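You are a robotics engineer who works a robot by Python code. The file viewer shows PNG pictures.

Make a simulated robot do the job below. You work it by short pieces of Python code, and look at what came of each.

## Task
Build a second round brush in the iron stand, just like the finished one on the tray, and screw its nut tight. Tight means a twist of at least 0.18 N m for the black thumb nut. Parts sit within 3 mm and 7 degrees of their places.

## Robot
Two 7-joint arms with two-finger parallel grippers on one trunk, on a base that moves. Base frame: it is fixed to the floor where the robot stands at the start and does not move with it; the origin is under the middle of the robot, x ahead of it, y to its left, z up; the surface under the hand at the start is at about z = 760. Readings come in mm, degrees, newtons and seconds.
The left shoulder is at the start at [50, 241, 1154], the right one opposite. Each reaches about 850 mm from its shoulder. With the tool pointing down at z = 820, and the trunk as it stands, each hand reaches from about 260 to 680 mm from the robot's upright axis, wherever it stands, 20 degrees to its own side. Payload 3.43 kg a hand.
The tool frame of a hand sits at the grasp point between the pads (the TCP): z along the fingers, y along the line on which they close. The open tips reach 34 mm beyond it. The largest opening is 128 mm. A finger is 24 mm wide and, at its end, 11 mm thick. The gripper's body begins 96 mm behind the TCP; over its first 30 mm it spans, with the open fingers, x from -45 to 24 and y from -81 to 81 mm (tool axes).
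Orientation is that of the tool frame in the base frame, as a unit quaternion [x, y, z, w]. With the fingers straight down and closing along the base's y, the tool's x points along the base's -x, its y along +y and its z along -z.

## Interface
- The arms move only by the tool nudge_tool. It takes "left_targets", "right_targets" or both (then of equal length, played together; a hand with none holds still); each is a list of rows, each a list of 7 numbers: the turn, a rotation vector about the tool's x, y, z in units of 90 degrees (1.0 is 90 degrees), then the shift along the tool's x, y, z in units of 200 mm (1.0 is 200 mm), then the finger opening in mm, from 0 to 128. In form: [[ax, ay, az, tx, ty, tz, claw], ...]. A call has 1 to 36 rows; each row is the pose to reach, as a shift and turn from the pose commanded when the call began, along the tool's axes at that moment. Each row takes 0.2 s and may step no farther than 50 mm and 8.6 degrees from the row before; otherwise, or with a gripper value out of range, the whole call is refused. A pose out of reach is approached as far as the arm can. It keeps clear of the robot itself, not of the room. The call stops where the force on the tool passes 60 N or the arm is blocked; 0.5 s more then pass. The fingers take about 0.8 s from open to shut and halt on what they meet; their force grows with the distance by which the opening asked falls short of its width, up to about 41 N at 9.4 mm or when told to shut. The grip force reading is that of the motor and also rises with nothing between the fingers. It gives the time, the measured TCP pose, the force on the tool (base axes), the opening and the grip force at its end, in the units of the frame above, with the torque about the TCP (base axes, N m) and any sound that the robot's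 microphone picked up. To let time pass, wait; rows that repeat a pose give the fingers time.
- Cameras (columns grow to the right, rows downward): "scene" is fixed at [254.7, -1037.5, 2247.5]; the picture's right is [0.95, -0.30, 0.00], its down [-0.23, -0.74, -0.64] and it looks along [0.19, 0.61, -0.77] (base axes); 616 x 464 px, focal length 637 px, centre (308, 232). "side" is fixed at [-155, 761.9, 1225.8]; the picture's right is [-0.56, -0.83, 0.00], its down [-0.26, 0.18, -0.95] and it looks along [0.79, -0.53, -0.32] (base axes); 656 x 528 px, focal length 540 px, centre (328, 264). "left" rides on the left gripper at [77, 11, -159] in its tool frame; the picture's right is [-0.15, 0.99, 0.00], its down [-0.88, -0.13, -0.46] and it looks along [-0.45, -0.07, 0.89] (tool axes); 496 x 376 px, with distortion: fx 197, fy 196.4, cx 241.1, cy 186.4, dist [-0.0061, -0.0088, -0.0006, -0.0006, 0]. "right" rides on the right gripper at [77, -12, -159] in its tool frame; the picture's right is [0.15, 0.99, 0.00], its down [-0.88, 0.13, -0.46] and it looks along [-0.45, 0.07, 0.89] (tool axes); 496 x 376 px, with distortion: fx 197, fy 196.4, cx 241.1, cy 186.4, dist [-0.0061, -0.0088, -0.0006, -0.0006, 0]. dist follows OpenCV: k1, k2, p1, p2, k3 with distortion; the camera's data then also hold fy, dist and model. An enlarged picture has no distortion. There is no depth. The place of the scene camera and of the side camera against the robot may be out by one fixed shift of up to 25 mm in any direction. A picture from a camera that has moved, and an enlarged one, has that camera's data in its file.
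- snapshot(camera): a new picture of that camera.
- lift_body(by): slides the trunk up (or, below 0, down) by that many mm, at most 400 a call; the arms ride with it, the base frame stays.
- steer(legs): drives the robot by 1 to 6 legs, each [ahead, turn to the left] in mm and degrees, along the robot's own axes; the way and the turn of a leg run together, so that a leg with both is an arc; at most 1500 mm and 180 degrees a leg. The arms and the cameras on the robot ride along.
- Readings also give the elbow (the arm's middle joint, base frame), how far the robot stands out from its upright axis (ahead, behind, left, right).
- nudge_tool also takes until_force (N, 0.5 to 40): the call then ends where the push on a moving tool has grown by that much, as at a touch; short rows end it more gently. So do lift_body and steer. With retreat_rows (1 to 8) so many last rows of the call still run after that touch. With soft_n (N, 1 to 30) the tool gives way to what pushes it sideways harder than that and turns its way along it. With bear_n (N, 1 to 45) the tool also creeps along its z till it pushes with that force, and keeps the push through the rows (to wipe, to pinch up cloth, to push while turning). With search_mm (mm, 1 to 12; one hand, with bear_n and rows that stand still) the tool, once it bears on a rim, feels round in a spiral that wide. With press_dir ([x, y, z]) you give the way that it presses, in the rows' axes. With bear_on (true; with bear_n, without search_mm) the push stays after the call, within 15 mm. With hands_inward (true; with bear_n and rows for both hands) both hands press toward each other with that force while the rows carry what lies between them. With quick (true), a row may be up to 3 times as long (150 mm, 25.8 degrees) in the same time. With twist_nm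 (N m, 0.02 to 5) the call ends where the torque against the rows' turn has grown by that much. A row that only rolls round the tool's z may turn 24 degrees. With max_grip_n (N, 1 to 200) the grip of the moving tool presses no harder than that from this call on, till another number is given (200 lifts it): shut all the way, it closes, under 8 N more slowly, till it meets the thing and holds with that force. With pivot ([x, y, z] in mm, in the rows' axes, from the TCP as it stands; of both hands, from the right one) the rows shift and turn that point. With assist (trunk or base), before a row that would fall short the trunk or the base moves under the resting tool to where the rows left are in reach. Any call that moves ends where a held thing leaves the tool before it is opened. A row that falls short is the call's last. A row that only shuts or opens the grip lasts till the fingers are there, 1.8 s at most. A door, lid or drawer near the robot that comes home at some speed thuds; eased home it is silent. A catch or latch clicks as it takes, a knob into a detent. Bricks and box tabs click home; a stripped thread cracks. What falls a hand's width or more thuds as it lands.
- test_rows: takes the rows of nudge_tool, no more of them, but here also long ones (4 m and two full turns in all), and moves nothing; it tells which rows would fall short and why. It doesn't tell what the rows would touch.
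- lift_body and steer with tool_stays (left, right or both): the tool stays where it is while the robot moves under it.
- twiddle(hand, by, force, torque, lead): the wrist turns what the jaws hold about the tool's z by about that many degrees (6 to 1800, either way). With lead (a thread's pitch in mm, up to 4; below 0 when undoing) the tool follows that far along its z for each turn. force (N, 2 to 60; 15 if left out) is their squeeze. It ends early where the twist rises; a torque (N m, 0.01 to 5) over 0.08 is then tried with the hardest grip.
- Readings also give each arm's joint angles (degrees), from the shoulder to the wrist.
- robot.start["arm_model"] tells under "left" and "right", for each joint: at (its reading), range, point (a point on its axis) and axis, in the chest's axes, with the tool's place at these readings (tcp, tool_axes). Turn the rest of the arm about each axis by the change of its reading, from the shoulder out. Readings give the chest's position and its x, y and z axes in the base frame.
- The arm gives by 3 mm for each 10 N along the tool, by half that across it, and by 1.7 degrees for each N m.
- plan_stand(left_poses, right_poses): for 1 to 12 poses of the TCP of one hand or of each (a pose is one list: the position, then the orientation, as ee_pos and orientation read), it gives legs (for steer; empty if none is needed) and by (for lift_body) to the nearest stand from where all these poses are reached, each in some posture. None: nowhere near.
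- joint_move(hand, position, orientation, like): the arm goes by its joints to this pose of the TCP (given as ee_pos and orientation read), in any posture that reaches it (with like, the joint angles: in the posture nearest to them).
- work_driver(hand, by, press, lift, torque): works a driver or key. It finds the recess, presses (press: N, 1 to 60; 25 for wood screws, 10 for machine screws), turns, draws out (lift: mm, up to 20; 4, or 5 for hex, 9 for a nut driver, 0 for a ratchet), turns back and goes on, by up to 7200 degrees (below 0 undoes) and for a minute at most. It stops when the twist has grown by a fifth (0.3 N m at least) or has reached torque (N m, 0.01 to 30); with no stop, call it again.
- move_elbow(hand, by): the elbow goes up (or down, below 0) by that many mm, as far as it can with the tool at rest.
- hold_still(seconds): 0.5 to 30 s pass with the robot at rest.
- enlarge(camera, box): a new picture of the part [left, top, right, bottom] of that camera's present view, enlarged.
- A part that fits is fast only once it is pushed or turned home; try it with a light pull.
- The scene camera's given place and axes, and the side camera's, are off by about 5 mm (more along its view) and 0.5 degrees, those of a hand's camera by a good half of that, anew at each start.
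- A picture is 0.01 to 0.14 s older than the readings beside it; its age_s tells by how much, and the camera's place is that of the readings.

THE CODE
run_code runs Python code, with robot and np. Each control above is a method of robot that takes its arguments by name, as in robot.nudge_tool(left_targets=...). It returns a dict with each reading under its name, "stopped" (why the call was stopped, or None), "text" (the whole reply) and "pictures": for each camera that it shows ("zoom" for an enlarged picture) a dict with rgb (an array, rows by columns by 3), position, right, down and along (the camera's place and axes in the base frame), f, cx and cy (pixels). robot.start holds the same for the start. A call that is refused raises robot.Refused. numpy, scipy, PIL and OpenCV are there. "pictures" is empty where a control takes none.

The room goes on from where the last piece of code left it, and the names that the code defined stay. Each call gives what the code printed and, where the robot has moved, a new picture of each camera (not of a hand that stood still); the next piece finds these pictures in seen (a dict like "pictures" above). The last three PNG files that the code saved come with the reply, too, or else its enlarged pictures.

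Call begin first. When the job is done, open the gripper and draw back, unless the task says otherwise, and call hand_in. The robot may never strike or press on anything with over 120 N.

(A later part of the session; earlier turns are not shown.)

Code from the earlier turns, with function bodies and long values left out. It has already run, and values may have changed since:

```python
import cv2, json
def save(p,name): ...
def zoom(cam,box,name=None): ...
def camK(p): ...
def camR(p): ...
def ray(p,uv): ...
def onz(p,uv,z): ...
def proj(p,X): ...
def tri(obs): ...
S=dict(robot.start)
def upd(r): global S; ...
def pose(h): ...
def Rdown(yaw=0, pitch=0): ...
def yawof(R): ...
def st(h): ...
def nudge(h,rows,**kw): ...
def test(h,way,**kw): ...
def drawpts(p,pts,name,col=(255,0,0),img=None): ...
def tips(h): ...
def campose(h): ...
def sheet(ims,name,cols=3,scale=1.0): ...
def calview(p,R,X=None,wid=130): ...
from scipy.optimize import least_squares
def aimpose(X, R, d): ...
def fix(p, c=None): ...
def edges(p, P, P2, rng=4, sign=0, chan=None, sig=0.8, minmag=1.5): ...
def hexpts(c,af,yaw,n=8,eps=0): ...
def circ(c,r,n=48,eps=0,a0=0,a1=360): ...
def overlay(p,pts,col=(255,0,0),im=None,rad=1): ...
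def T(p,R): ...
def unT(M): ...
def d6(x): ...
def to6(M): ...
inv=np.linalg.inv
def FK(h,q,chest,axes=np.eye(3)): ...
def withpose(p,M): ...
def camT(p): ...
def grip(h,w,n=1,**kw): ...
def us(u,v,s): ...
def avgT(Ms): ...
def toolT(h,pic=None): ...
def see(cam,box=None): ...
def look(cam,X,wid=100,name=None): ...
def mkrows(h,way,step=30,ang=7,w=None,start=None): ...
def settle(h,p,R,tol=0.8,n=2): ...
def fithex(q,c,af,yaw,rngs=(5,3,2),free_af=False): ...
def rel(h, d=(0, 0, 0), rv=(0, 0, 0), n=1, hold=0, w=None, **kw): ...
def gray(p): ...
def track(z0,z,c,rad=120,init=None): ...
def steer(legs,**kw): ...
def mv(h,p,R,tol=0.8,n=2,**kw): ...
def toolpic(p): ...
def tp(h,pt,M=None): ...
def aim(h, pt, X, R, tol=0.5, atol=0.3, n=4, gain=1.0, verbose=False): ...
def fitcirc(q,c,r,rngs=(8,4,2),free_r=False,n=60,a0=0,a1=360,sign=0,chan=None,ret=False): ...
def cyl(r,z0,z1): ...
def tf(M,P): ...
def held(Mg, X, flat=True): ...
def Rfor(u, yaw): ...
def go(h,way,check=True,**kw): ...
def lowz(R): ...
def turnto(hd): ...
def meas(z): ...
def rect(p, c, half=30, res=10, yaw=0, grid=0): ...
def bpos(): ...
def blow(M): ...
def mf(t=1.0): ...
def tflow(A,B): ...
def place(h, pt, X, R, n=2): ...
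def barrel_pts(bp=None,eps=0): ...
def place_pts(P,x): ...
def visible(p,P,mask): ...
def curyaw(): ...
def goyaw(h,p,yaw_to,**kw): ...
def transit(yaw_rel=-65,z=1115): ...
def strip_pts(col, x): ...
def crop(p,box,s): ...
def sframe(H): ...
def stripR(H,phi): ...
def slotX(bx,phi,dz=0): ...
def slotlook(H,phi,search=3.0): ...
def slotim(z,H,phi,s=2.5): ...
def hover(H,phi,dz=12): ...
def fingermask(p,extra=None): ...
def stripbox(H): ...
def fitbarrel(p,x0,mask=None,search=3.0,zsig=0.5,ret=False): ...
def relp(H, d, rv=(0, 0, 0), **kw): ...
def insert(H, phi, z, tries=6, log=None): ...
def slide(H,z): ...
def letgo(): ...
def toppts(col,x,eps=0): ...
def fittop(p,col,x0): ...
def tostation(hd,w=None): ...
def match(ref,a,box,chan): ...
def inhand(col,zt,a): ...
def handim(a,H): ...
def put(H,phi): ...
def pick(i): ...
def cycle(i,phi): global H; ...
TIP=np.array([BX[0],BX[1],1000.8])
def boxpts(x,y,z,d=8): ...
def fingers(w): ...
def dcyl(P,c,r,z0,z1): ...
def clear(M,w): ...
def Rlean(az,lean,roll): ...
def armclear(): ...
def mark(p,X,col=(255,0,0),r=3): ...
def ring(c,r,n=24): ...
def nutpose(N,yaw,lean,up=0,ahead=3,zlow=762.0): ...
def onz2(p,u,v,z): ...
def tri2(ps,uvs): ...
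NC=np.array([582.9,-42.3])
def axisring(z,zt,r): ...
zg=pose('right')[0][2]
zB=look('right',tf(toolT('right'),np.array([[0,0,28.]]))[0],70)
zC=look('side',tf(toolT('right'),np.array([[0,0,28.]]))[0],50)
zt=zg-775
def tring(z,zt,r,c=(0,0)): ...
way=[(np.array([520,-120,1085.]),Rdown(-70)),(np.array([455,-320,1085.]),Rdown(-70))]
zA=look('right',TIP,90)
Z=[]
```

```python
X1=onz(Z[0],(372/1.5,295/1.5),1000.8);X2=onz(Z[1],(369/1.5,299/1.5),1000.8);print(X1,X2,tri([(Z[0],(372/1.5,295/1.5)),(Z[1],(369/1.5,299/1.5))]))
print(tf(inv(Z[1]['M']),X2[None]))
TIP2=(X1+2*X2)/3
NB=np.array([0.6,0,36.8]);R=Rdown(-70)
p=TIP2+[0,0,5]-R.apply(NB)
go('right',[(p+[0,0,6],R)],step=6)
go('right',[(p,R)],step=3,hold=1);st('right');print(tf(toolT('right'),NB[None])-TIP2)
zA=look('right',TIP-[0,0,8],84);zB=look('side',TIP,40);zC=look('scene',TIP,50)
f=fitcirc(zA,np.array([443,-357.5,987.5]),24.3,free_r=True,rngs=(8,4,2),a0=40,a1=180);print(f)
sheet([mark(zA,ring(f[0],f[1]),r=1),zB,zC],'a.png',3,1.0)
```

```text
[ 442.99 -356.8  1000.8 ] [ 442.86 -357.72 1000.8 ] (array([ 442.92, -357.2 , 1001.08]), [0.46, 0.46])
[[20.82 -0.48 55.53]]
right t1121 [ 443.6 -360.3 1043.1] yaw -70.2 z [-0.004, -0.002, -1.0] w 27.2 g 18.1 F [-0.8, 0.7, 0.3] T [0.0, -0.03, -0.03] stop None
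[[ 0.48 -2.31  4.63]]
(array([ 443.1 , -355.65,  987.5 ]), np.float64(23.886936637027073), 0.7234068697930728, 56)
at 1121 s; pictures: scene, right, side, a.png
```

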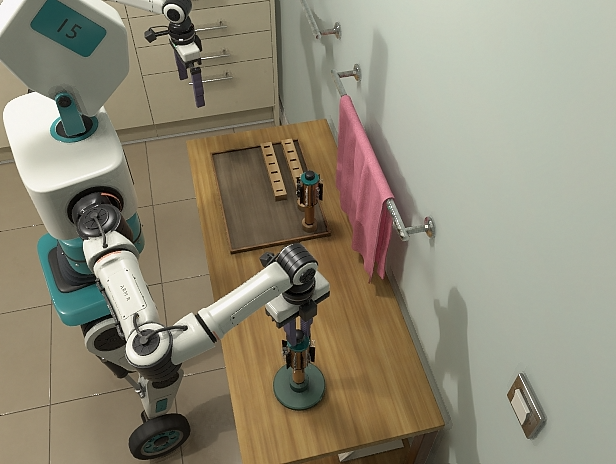

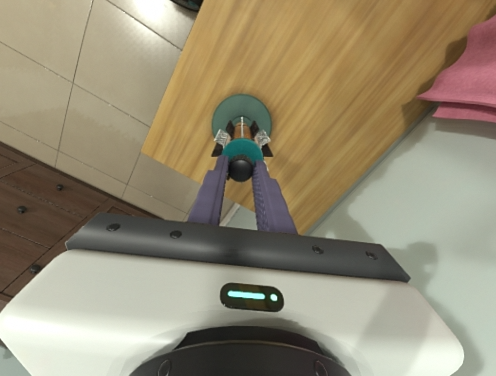

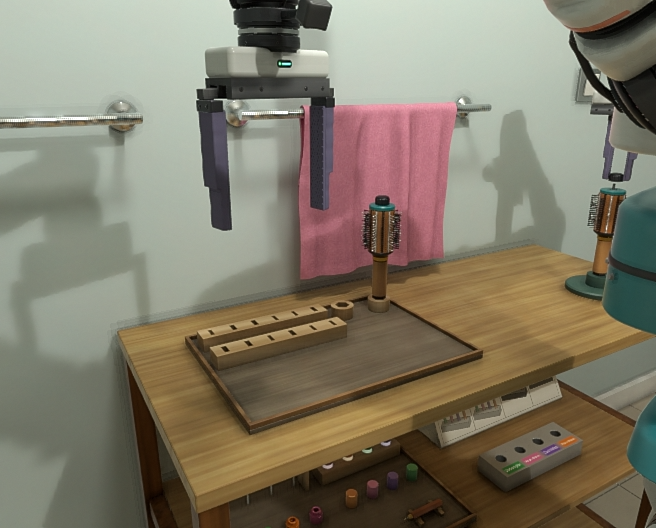

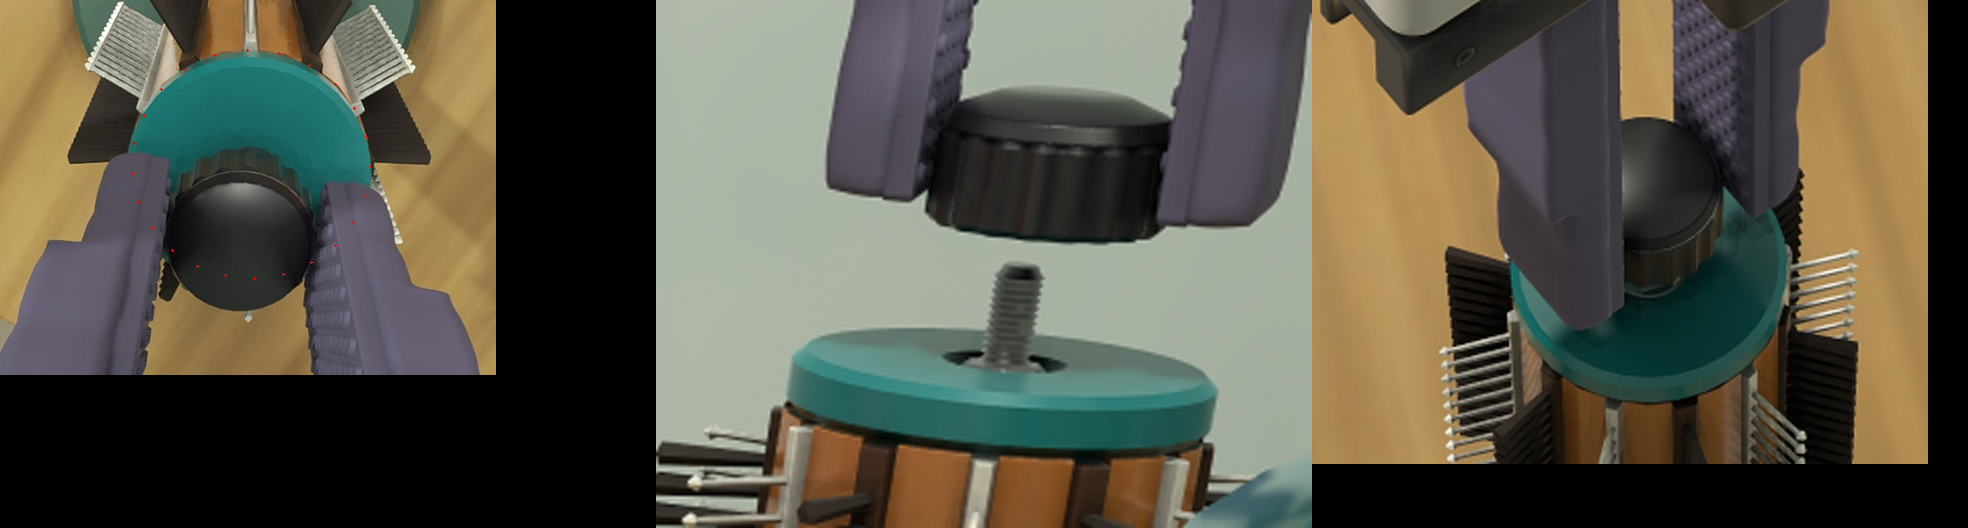

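```python
def capfit(z,guess=(443,-357.5),zc=986.3):
    im=z['rgb'].astype(int);m=((im[...,1]-im[...,0]>35)&(im[...,2]-im[...,0]>30)).astype(np.uint8)
    n,lab,stt,cen=cv2.connectedComponentsWithStats(m);k=1+np.argmax(stt[1:,4]);m=(lab==k).astype(np.uint8)
    cs,_=cv2.findContours(m,cv2.RETR_EXTERNAL,cv2.CHAIN_APPROX_NONE);c=max(cs,key=len)[:,0,:].astype(float)
    X=np.array([onz(z,uv,zc) for uv in c])
    keep=np.abs(np.linalg.norm(X[:,:2]-guess,axis=1)-24.5)<3.5
    x=np.r_[guess,24.5]
    for fs in (1.0,0.3,0.15):
        s=least_squares(lambda y:np.r_[np.linalg.norm(X[keep,:2]-y[:2],axis=1)-y[2]],x,loss='cauchy',f_scale=fs);x=s.x
    return x,np.median(np.abs(s.fun)),tf(inv(z['M']),np.r_[x[:2],zc][None])[0]
for z in Z+[zA]: print(capfit(z))
rel('right',(0.2,2.8,-1),n=2,hold=1);st('right');print(tf(toolT('right'),NB[None])-TIP2)
zA=look('right',TIP-[0,0,8],84);zB=look('side',TIP,40);print(capfit(zA))
sheet([zA,zB],'a.png',2,1.2)
```

```text
(array([ 442.77, -356.58,   24.61]), np.float64(0.09384628306115061), array([22.78,  0.5 , 69.02]))
(array([ 442.87, -357.93,   24.61]), np.float64(0.08440907328087732), array([20.56, -0.57, 70.03]))
(array([ 443.62, -357.73,   24.6 ]), np.float64(0.08468035530834328), array([ 2.35,  1.42, 56.18]))
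right t1122 [ 443.6 -357.3 1041.7] yaw -70.0 z [-0.004, -0.002, -1.0] w 27.2 g 17.9 F [0.4, 0.4, -0.8] T [0.01, 0.01, 0.02] stop None
[[0.92 0.28 3.23]]
(array([ 443.21, -357.24,   24.61]), np.float64(0.09239486684426979), array([ 0.86, -0.39, 54.78]))
at 1122 s; pictures: scene, side, a.png
```

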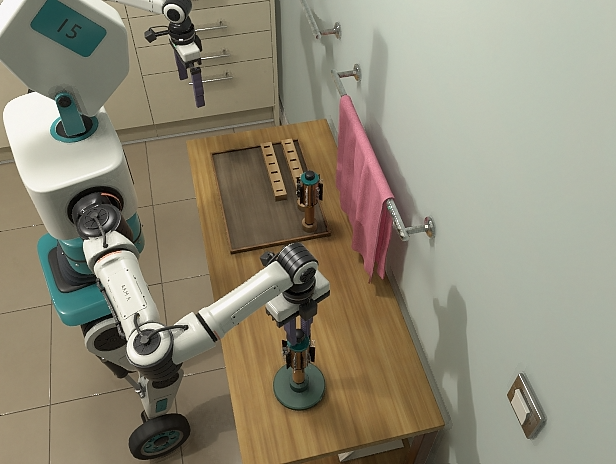

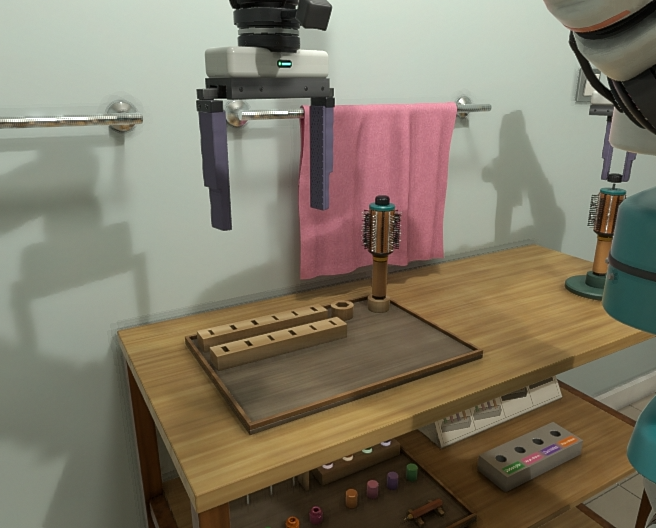

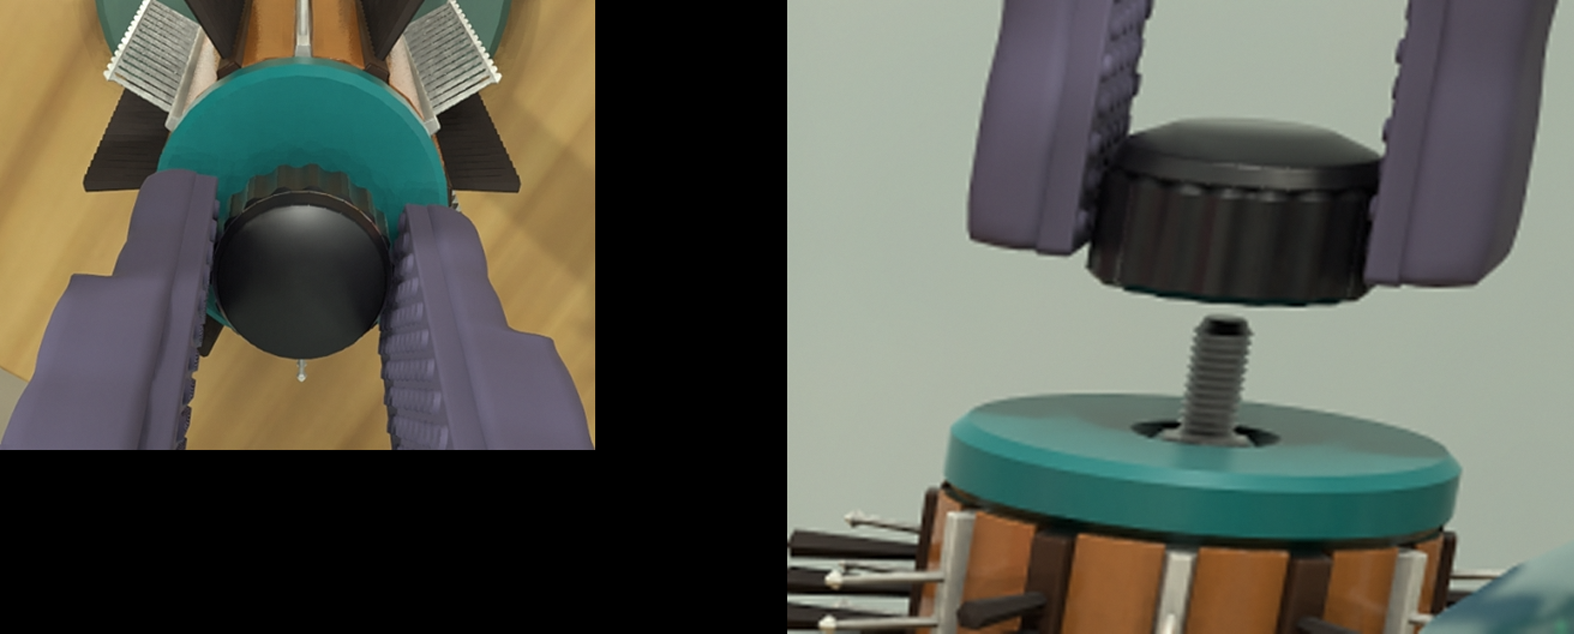

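```python
rel('right',(0,0,-10),n=16,until_force=3);st('right');print(tf(toolT('right'),NB[None])-TIP2, mf(0.6))
zA=look('right',TIP-[0,0,8],84);zB=look('side',TIP,40);print(capfit(zA))
sheet([zA,zB],'a.png',2,1.2)
```

```text
right t1125 [ 443.5 -358.  1032. ] yaw -70.2 z [-0.004, -0.002, -1.0] w 27.2 g 18.7 F [0.5, -0.5, 0.2] T [0.02, -0.03, 0.0] stop None
[[ 1.14  0.22 -6.49]] [-0.47 -0.01 -0.38]
(array([ 443.09, -357.28,   24.38]), np.float64(0.08509180694072427), array([ 1.28, -0.64, 44.49]))
at 1126 s; pictures: scene, right, side, a.png
```

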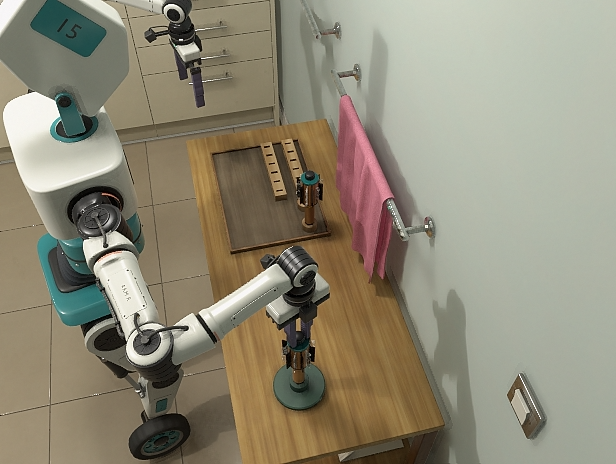

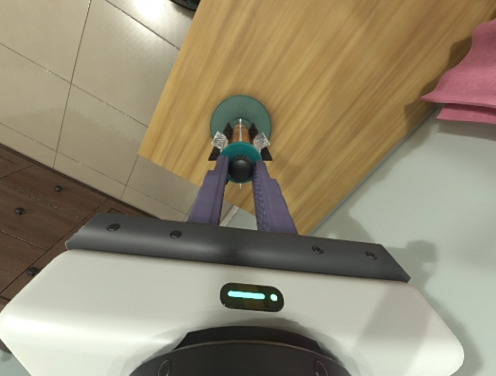

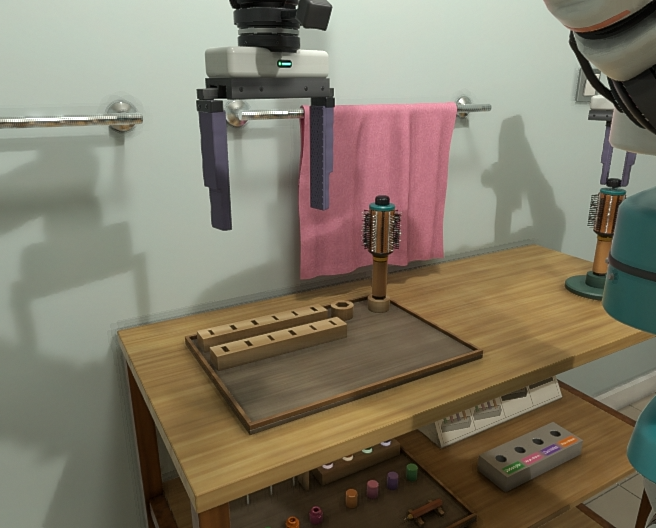

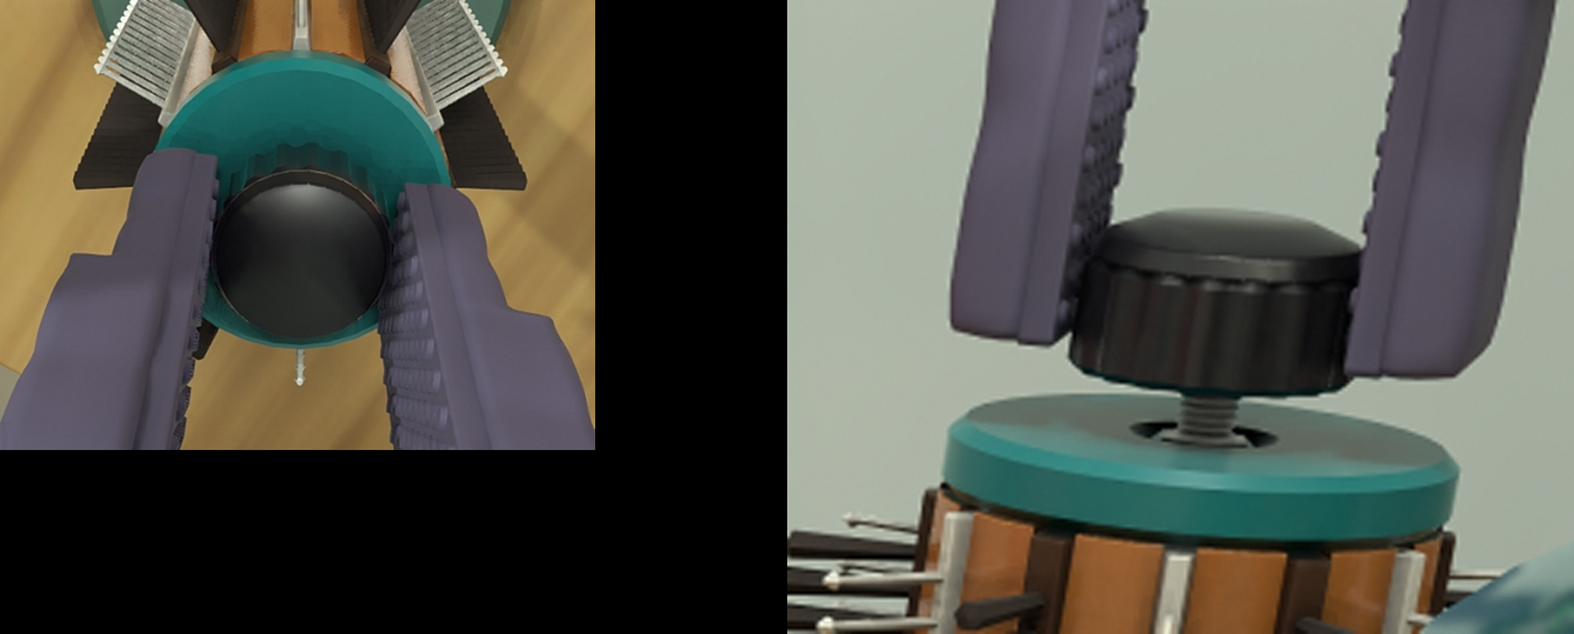

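```python
rel('right',(0,0,-6),n=14,until_force=3);st('right');print(tf(toolT('right'),NB[None])-TIP2, mf(0.6),S['text'][-300:])
zA=look('right',TIP-[0,0,8],84);zB=look('side',TIP,40);print(capfit(zA))
sheet([zA,zB],'a.png',2,1.2)
```

```text
right t1128 [ 443.4 -357.3 1027.9] yaw -69.8 z [-0.001, -0.004, -1.0] w 27.2 g 18.3 F [0.1, -0.2, 0.3] T [0.03, 0.02, -0.03] stop stopped in row 12 (right hand): the force on the tool changed by as much as was asked; the commanded pose now lies on the row's line, as far along as the tool got
[[ 0.82  0.44 -9.93]] [-0.25  0.24  0.18] 02.0, -88.9, 98.3, -92.1]
right_elbow: [157.5, -431.8, 1224.2]
trunk travel left (down, up): [-392.0, 9.0]
robot x, y, heading: [11.5, 107.4, 9.5]
stands out: [467.0, 280.0, 557.0, 602.0]
chest position: [15.5, 105.9, 1220.1]
chest axes: [[0.9866, 0.163, 0.0], [-0.163, 0.9866, 0.0], [0.0, 0.0, 1.0]]
(array([ 442.85, -356.66,   24.38]), np.float64(0.09157981653730118), array([ 1.87, -0.13, 41.49]))
at 1129 s; pictures: scene, side, a.png
```

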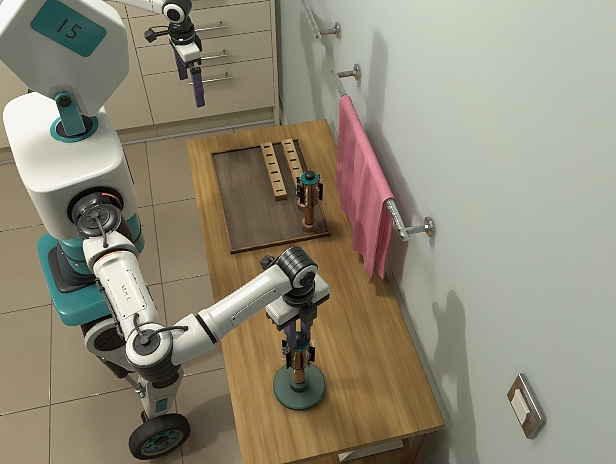

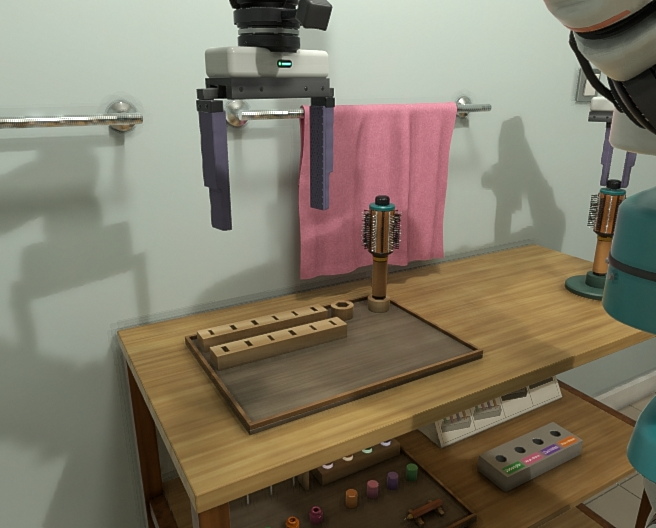

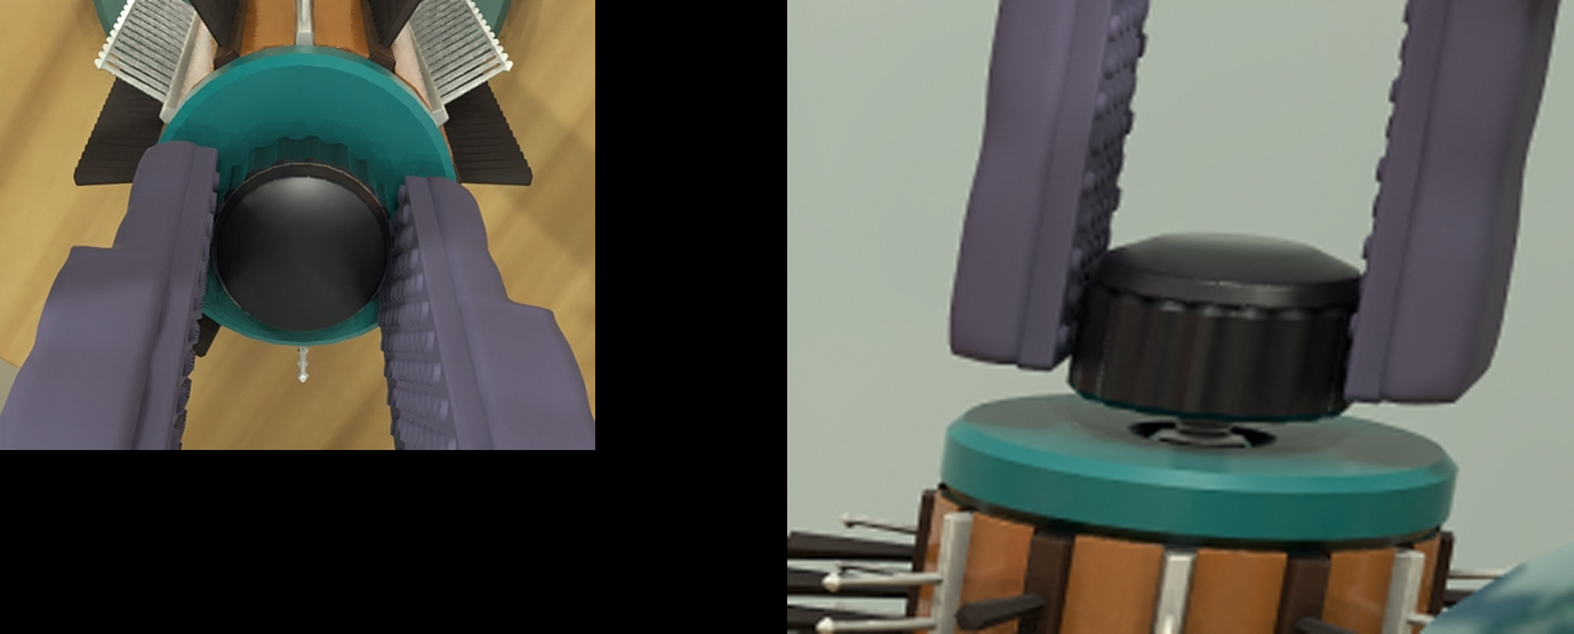

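```python
rows=[[0,0,k*10/90,0,0,0,0] for k in range(1,21)]
r=nudge('right',rows+[rows[-1]],bear_n=4,twist_nm=0.15,pivot=[1.0,0,0]);st('right');print(mf(0.6));print(r['text'][:100], [ (k,v) for k,v in r.items() if 'sound' in k or 'heard' in k])
zA=look('right',TIP-[0,0,8],84);zB=look('side',TIP,40);print(capfit(zA))
sheet([zA,zB],'a.png',2,1.2)
```

```text
right t1133 [ 444.2 -355.3 1028.7] yaw 90.0 z [-0.001, -0.004, -1.0] w 27.2 g 18.1 F [-0.9, -1.4, 3.4] T [-0.04, 0.01, 0.02] stop None
[0.13 0.19 2.89]
t: 1133.4
left_ee_pos: [377.4, 482.2, 1088.9]
left_orientation: [-0.083, 0.997, 0.0, 0.0]
left_force []
(array([ 444.15, -357.46,   24.33]), np.float64(0.17954534341406259), array([ 1.45, -0.25, 41.46]))
at 1134 s; pictures: scene, right, side, a.png
```

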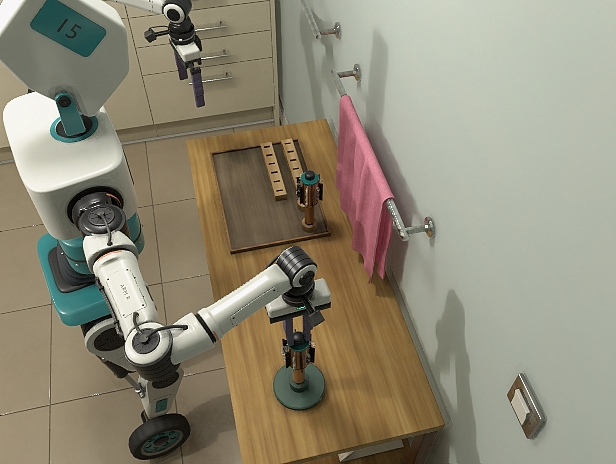

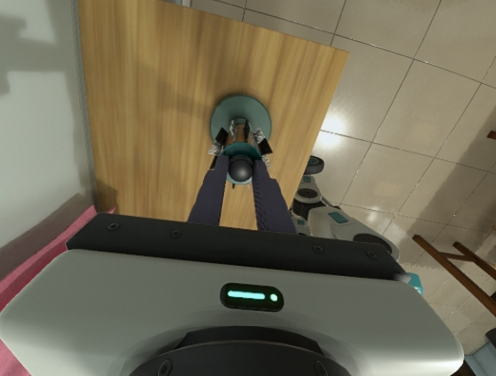

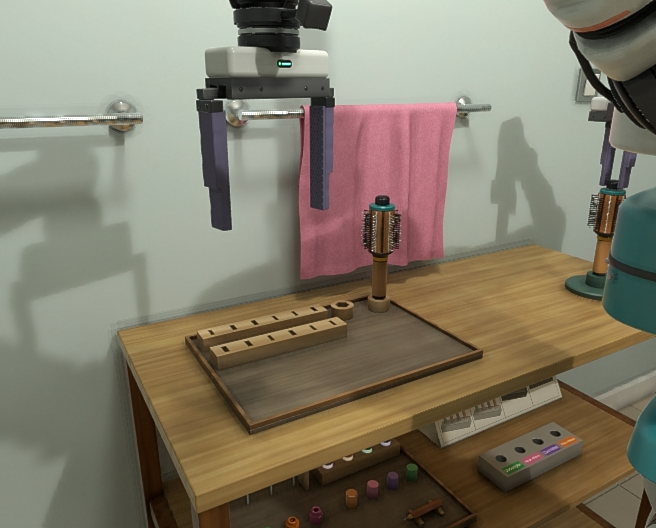

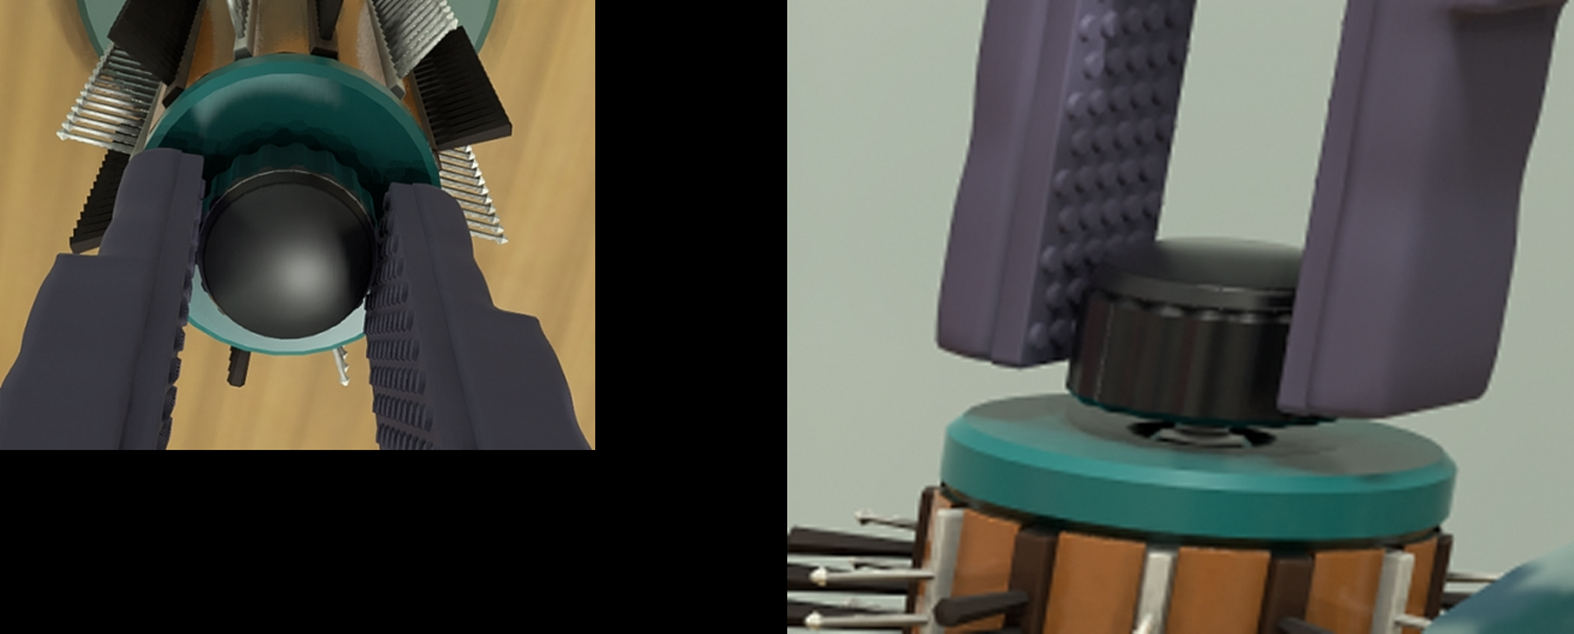

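```python
grip('right',40,2);st('right')
zS0=look('side',TIP,40)
rows=[[0,0,-k*15/90,0,0,0,40] for k in range(1,9)]
nudge('right',rows+[rows[-1]],pivot=[1.0,0,0]);st('right')
zA=look('right',TIP-[0,0,8],84);f=capfit(zA);print(f)
off=f[2][:2]-[0.4,0]
nudge('right',[[0,0,0,off[0]/200,off[1]/200,0.3/200,40]]*2);st('right')
zA=look('right',TIP-[0,0,8],84);zB=look('side',TIP,40);print(capfit(zA))
sheet([zA,zS0,zB],'a.png',3,1.0)
```

```text
right t1135 [ 442.3 -355.4 1027.2] yaw 90.0 z [-0.001, -0.004, -1.0] w 40.0 g 0.1 F [-0.4, 0.0, -0.4] T [-0.01, 0.01, -0.02] stop None
right t1137 [ 443.2 -356.1 1027.3] yaw -149.7 z [0.001, -0.01, -1.0] w 40.0 g 0.1 F [-0.9, 0.0, -0.8] T [-0.01, -0.02, 0.0] stop None
(array([ 443.88, -357.23,   24.51]), np.float64(0.11464385352916295), array([ 0.46,  0.45, 39.52]))
right t1137 [ 444.1 -357.1 1025.4] yaw -150.0 z [-0.0, -0.006, -1.0] w 40.0 g 0.1 F [0.5, -0.3, 0.2] T [-0.02, 0.02, 0.02] stop None
(array([ 444.32, -357.67,   24.46]), np.float64(0.11575035174917758), array([ 0.34,  0.42, 38.74]))
at 1137 s; pictures: scene, right, side, a.png
```

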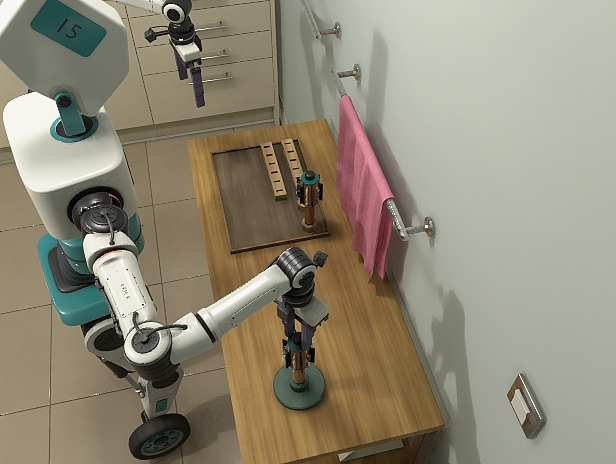

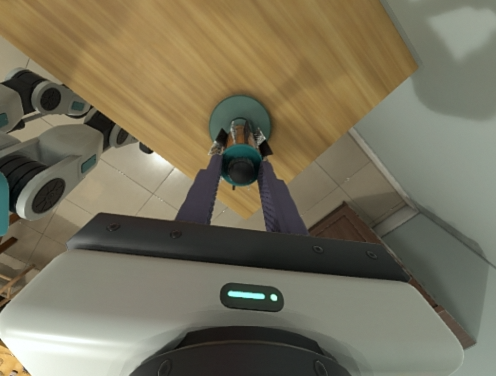

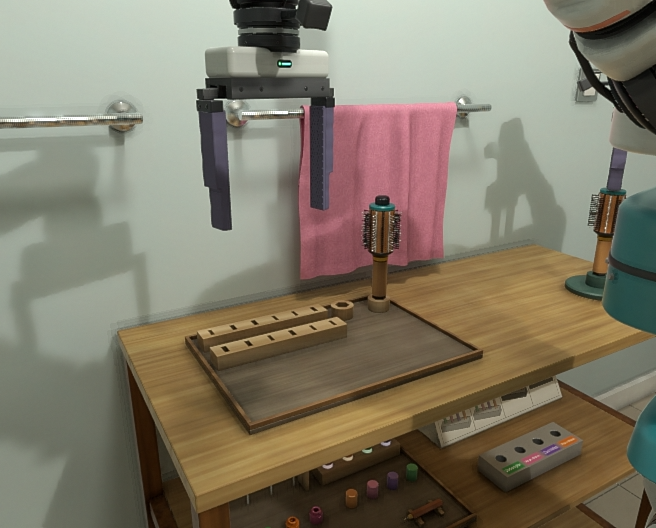

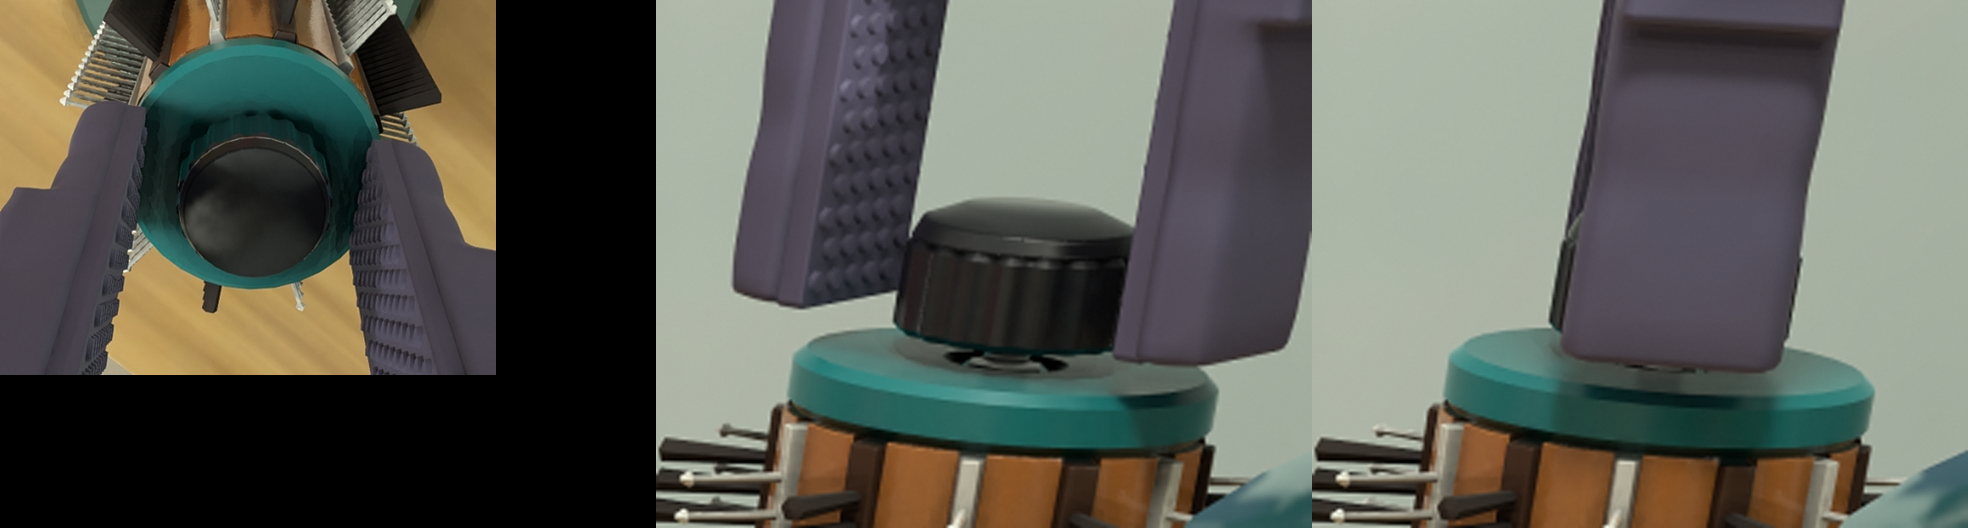

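```python
rel('right',(-0.3,0,2.2),n=2,hold=1);st('right')
r=upd(robot.twiddle(hand='right',by=720,force=12,torque=0.07,lead=1.0));print(r['text']);st('right')
zA=look('right',TIP-[0,0,8],84);zB=look('side',TIP,40);print(capfit(zA))
sheet([zA,zB],'a.png',2,1.2)
```

```text
right t1138 [ 442.2 -357.  1027.1] yaw -150.0 z [-0.0, -0.006, -1.0] w 40.0 g 0.0 F [0.1, -0.2, 0.0] T [0.0, 0.05, -0.01] stop None
t: 1188.2
left_ee_pos: [377.5, 482.0, 1088.9]
left_orientation: [-0.083, 0.997, 0.0, 0.0]
left_force: [-0.4, -0.9, -0.6]
left_mean force: [0.04, -0.24, 0.01]
left_ft_torque: [-0.01, -0.01, 0.0]
left_width: 127.9
left_grip_force: 0.0
left_joint angles: [-35.5, 126.7, 39.6, 108.3, 117.3, -79.4, 38.7]
left_elbow: [109.1, 606.6, 1370.8]
right_ee_pos: [442.3, -356.8, 1026.2]
right_orientation: [0.967, 0.253, 0.0, 0.007]
right_force: [0.0, 0.4, 1.2]
right_mean force: [-0.03, 0.11, -0.02]
right_ft_torque: [0.02, 0.01, 0.01]
right_width: 40.9
right_grip_force: 0.0
right_joint angles: [37.4, 96.6, -34.5, 102.7, -85.1, 92.0, -11.1]
right_elbow: [151.5, -430.2, 1248.8]
trunk travel left (down, up): [-392.0, 9.0]
robot x, y, heading: [11.5, 107.4, 9.5]
stands out: [467.0, 280.0, 557.0, 605.0]
chest position: [15.6, 105.9, 1220.1]
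chest axes: [[0.9866, 0.163, 0.0], [-0.163, 0.9866, 0.0], [0.0, 0.0, 1.0]]
fingers rolled: 720.0
strokes: 6
right t1188 [ 442.3 -356.8 1026.2] yaw -150.7 z [0.004, -0.014, -1.0] w 40.9 g 0.0 F [0.0, 0.4, 1.2] T [0.02, 0.01, 0.01] stop None
(array([ 443.33, -356.79,   24.57]), np.float64(0.10779622265872746), array([ 0.45, -0.75, 39.61]))
at 1188 s; pictures: scene, side, a.png
```

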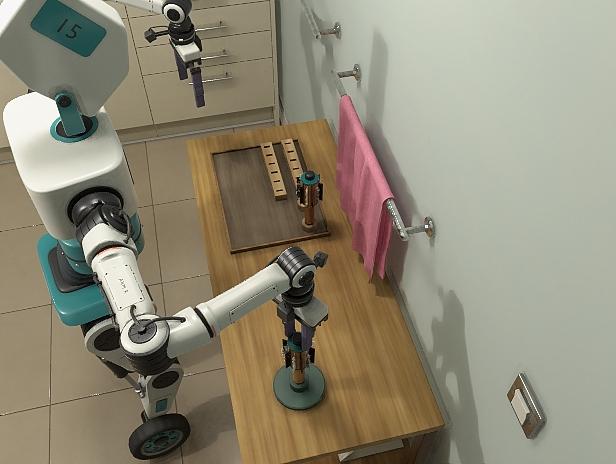

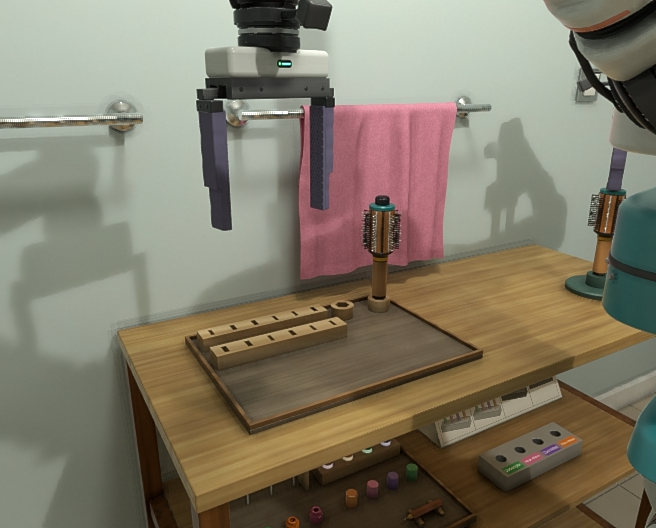

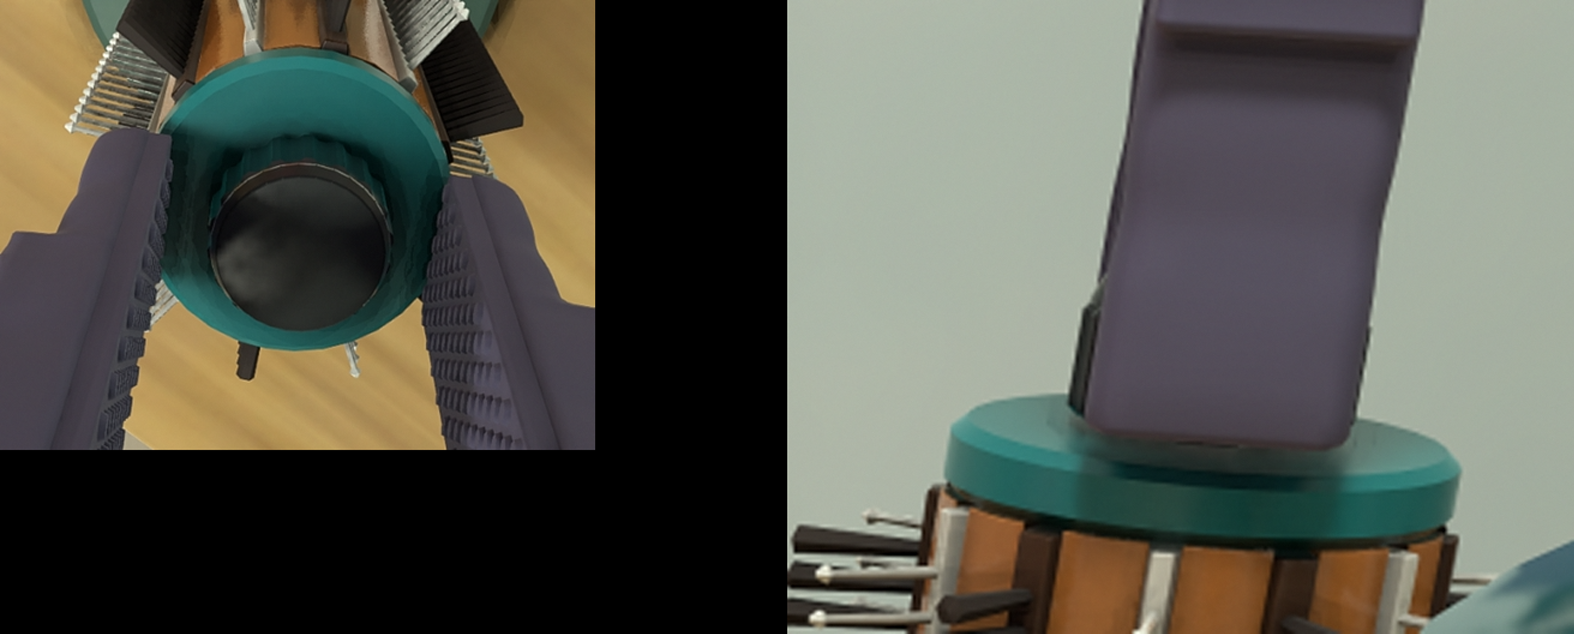

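```python
go('right',[(np.array([443.5,-357.3,1026.5]),Rdown(-72))],ang=8,w=40,hold=1);st('right')
zA=look('right',TIP-[0,0,8],84);f=capfit(zA);print(f);zB0=look('side',TIP,40)
off=f[2][:2]-[0.4,0]
if np.linalg.norm(off)>0.9:
    nudge('right',[[0,0,0,off[0]/200,off[1]/200,0,40]]*2);st('right');print(capfit(look('right',TIP-[0,0,8],84)))
r=upd(robot.twiddle(hand='right',by=960,force=12,torque=0.07,lead=1.0));print(r['text'].split('chest axes')[1]);st('right')
zA=look('right',TIP-[0,0,8],84);zB=look('side',TIP,40);print(capfit(zA))
sheet([zA,zB0,zB],'a.png',3,1.0)
```

```text
right t1191 [ 443.1 -359.2 1025.5] yaw -72.0 z [0.004, 0.002, -1.0] w 40.6 g 0.0 F [-0.2, -0.3, 0.7] T [0.0, 0.03, 0.0] stop None
(array([ 443.91, -358.02,   24.67]), np.float64(0.10171135978197654), array([ 0.7 ,  0.52, 39.87]))
: [[0.9866, 0.163, 0.0], [-0.163, 0.9866, 0.0], [0.0, 0.0, 1.0]]
fingers rolled: 371.0
strokes: 4
stopped: the twist at the wrist rose to the torque asked for
right t1218 [ 443.1 -357.9 1025.4] yaw 106.4 z [0.002, -0.004, -1.0] w 42.2 g 0.0 F [0.6, -0.6, 0.3] T [0.0, -0.02, 0.01] stop the twist at the wrist rose to the torque asked for
(array([ 444.22, -358.61,   24.22]), np.float64(0.8091158143325483), array([ 0.65, -0.14, 38.34]))
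at 1218 s; pictures: scene, right, side, a.png
```

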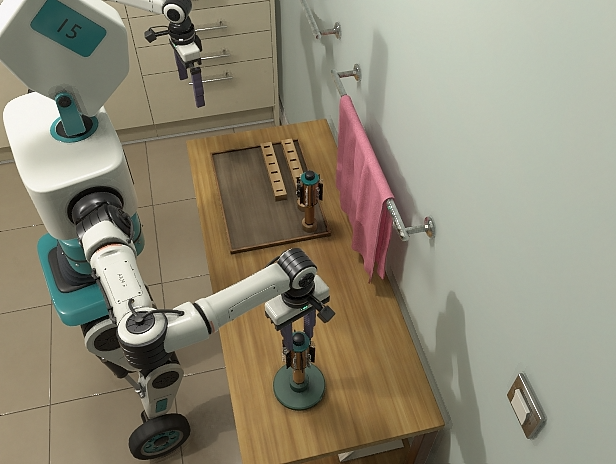

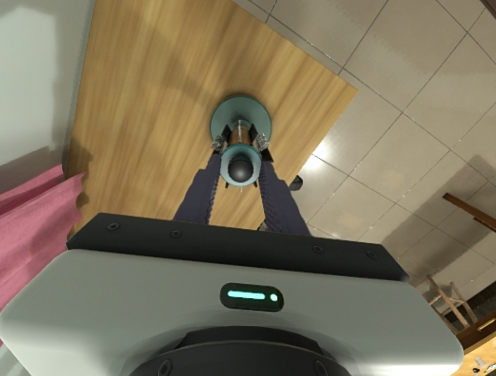

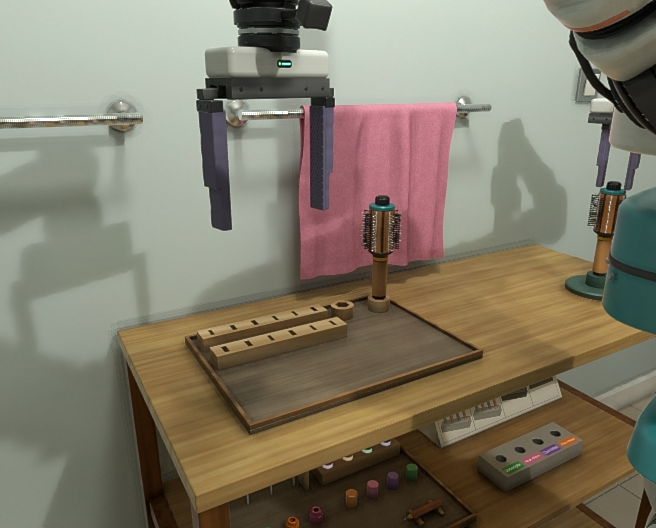

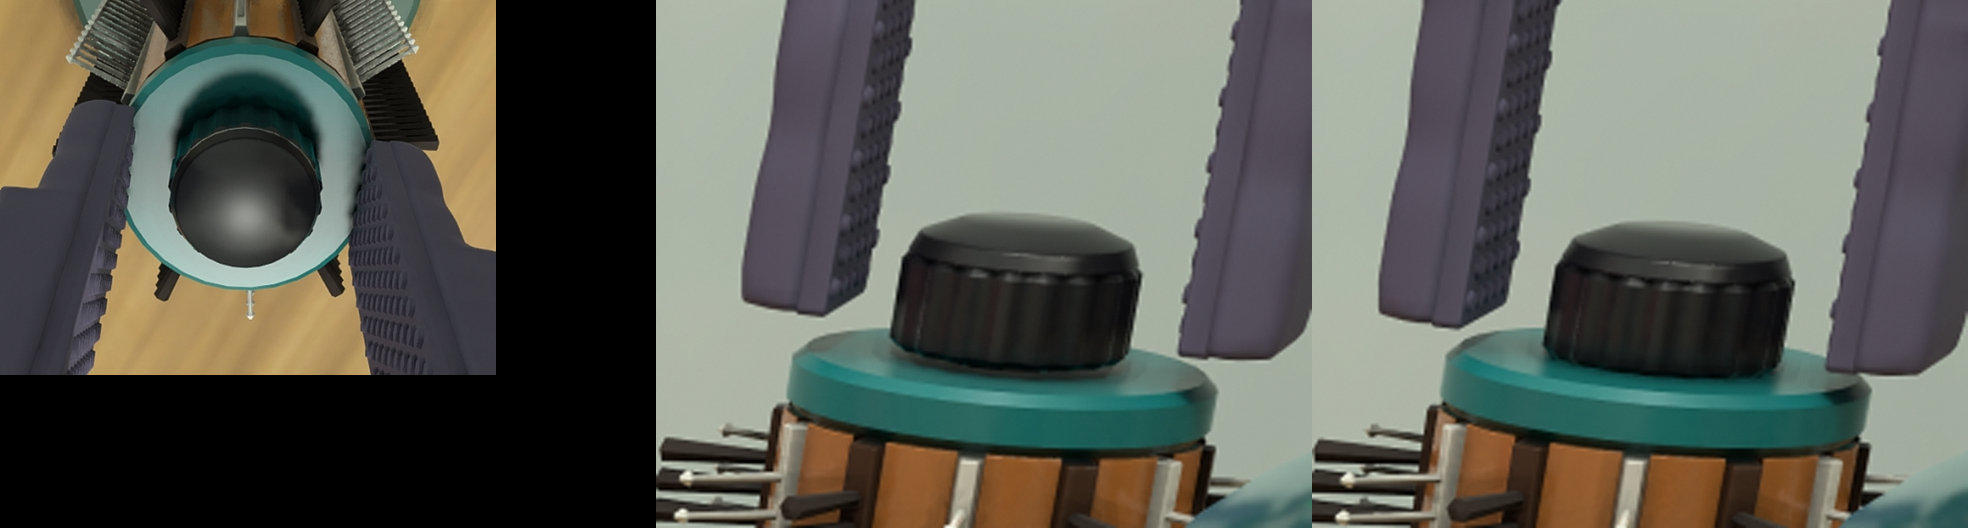

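```python
def mt(n=8):
    Ts=[];Fs=[]
    for i in range(n):
        r=upd(robot.hold_still(seconds=0.5));Ts.append(r['right_ft_torque']);Fs.append(r['right_mean force'])
    return np.mean(Ts,0).round(3),np.std(Ts,0)[2].round(3),np.mean(Fs,0).round(2)
rows=[[0,0,-k*15/90,0,0,0,42] for k in range(1,5)]
nudge('right',rows+[rows[-1]]);st('right')
zA=look('right',TIP-[0,0,8],84);print(capfit(zA));print('bias',mt())
zS=[look('side',(443,-357,960),60)];zT=[look('scene',(443,-357,850),130)]
grip('right',0,2,max_grip_n=40);st('right');print('gripped',mt(4))
for k in range(6):
    rows=[[0,0,j*1.0/90,0,0,0,0] for j in range(1,5)]
    r=nudge('right',rows+[rows[-1]],twist_nm=0.25);m=mt(3);print(k,round(yawof(pose('right')[1]),1),m,r['stopped'],S['right_width'],[ (kk,v) for kk,v in r.items() if 'sound' in kk or 'hear' in kk])
    if abs(m[0][2])>0.2 or r['stopped']: break
zS.append(look('side',(443,-357,960),60));zT.append(look('scene',(443,-357,850),130))
sheet(zS+zT,'a.png',2,1.0)
```

```text
right t1220 [ 442.9 -357.9 1025.1] yaw 166.3 z [0.004, 0.002, -1.0] w 42.2 g 0.1 F [-0.5, -0.5, -0.1] T [-0.02, 0.0, 0.02] stop None
(array([ 447.11, -358.3 ,   22.01]), np.float64(0.37102839047979685), array([ 3.54, -0.14, 38.35]))
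bias (array([-0., -0.,  0.]), np.float64(0.019), array([ 0.05, -0.06, -0.04]))
right t1224 [ 442.9 -357.9 1025.2] yaw 166.2 z [0.004, 0.002, -1.0] w 26.5 g 40.8 F [0.6, -0.7, -0.4] T [0.01, 0.01, 0.0] stop None
gripped (array([0.  , 0.01, 0.  ]), np.float64(0.031), array([-0.16, -0.09, -0.04]))
0 162.4 (array([ 0.09, -0.01,  0.03]), np.float64(0.022), array([0.32, 0.47, 2.44])) None 26.5 []
1 158.3 (array([-0.01,  0.  ,  0.04]), np.float64(0.008), array([-0.4 , -0.12,  0.18])) None 26.5 []
2 154.7 (array([0.05, 0.01, 0.03]), np.float64(0.016), array([-0.31,  0.15, -1.84])) None 26.5 []
3 150.7 (array([-0.01, -0.  ,  0.03]), np.float64(0.012), array([-0.15,  0.08,  1.49])) None 26.5 []
4 146.5 (array([ 0.01, -0.02,  0.05]), np.float64(0.012), array([-0.55,  0.04, -0.05])) None 26.5 []
5 142.2 (array([-0.  , -0.02,  0.06]), np.float64(0.021), array([-0.04,  0.12, -0.18])) None 26.5 []
at 1244 s; pictures: scene, right, side, a.png
```

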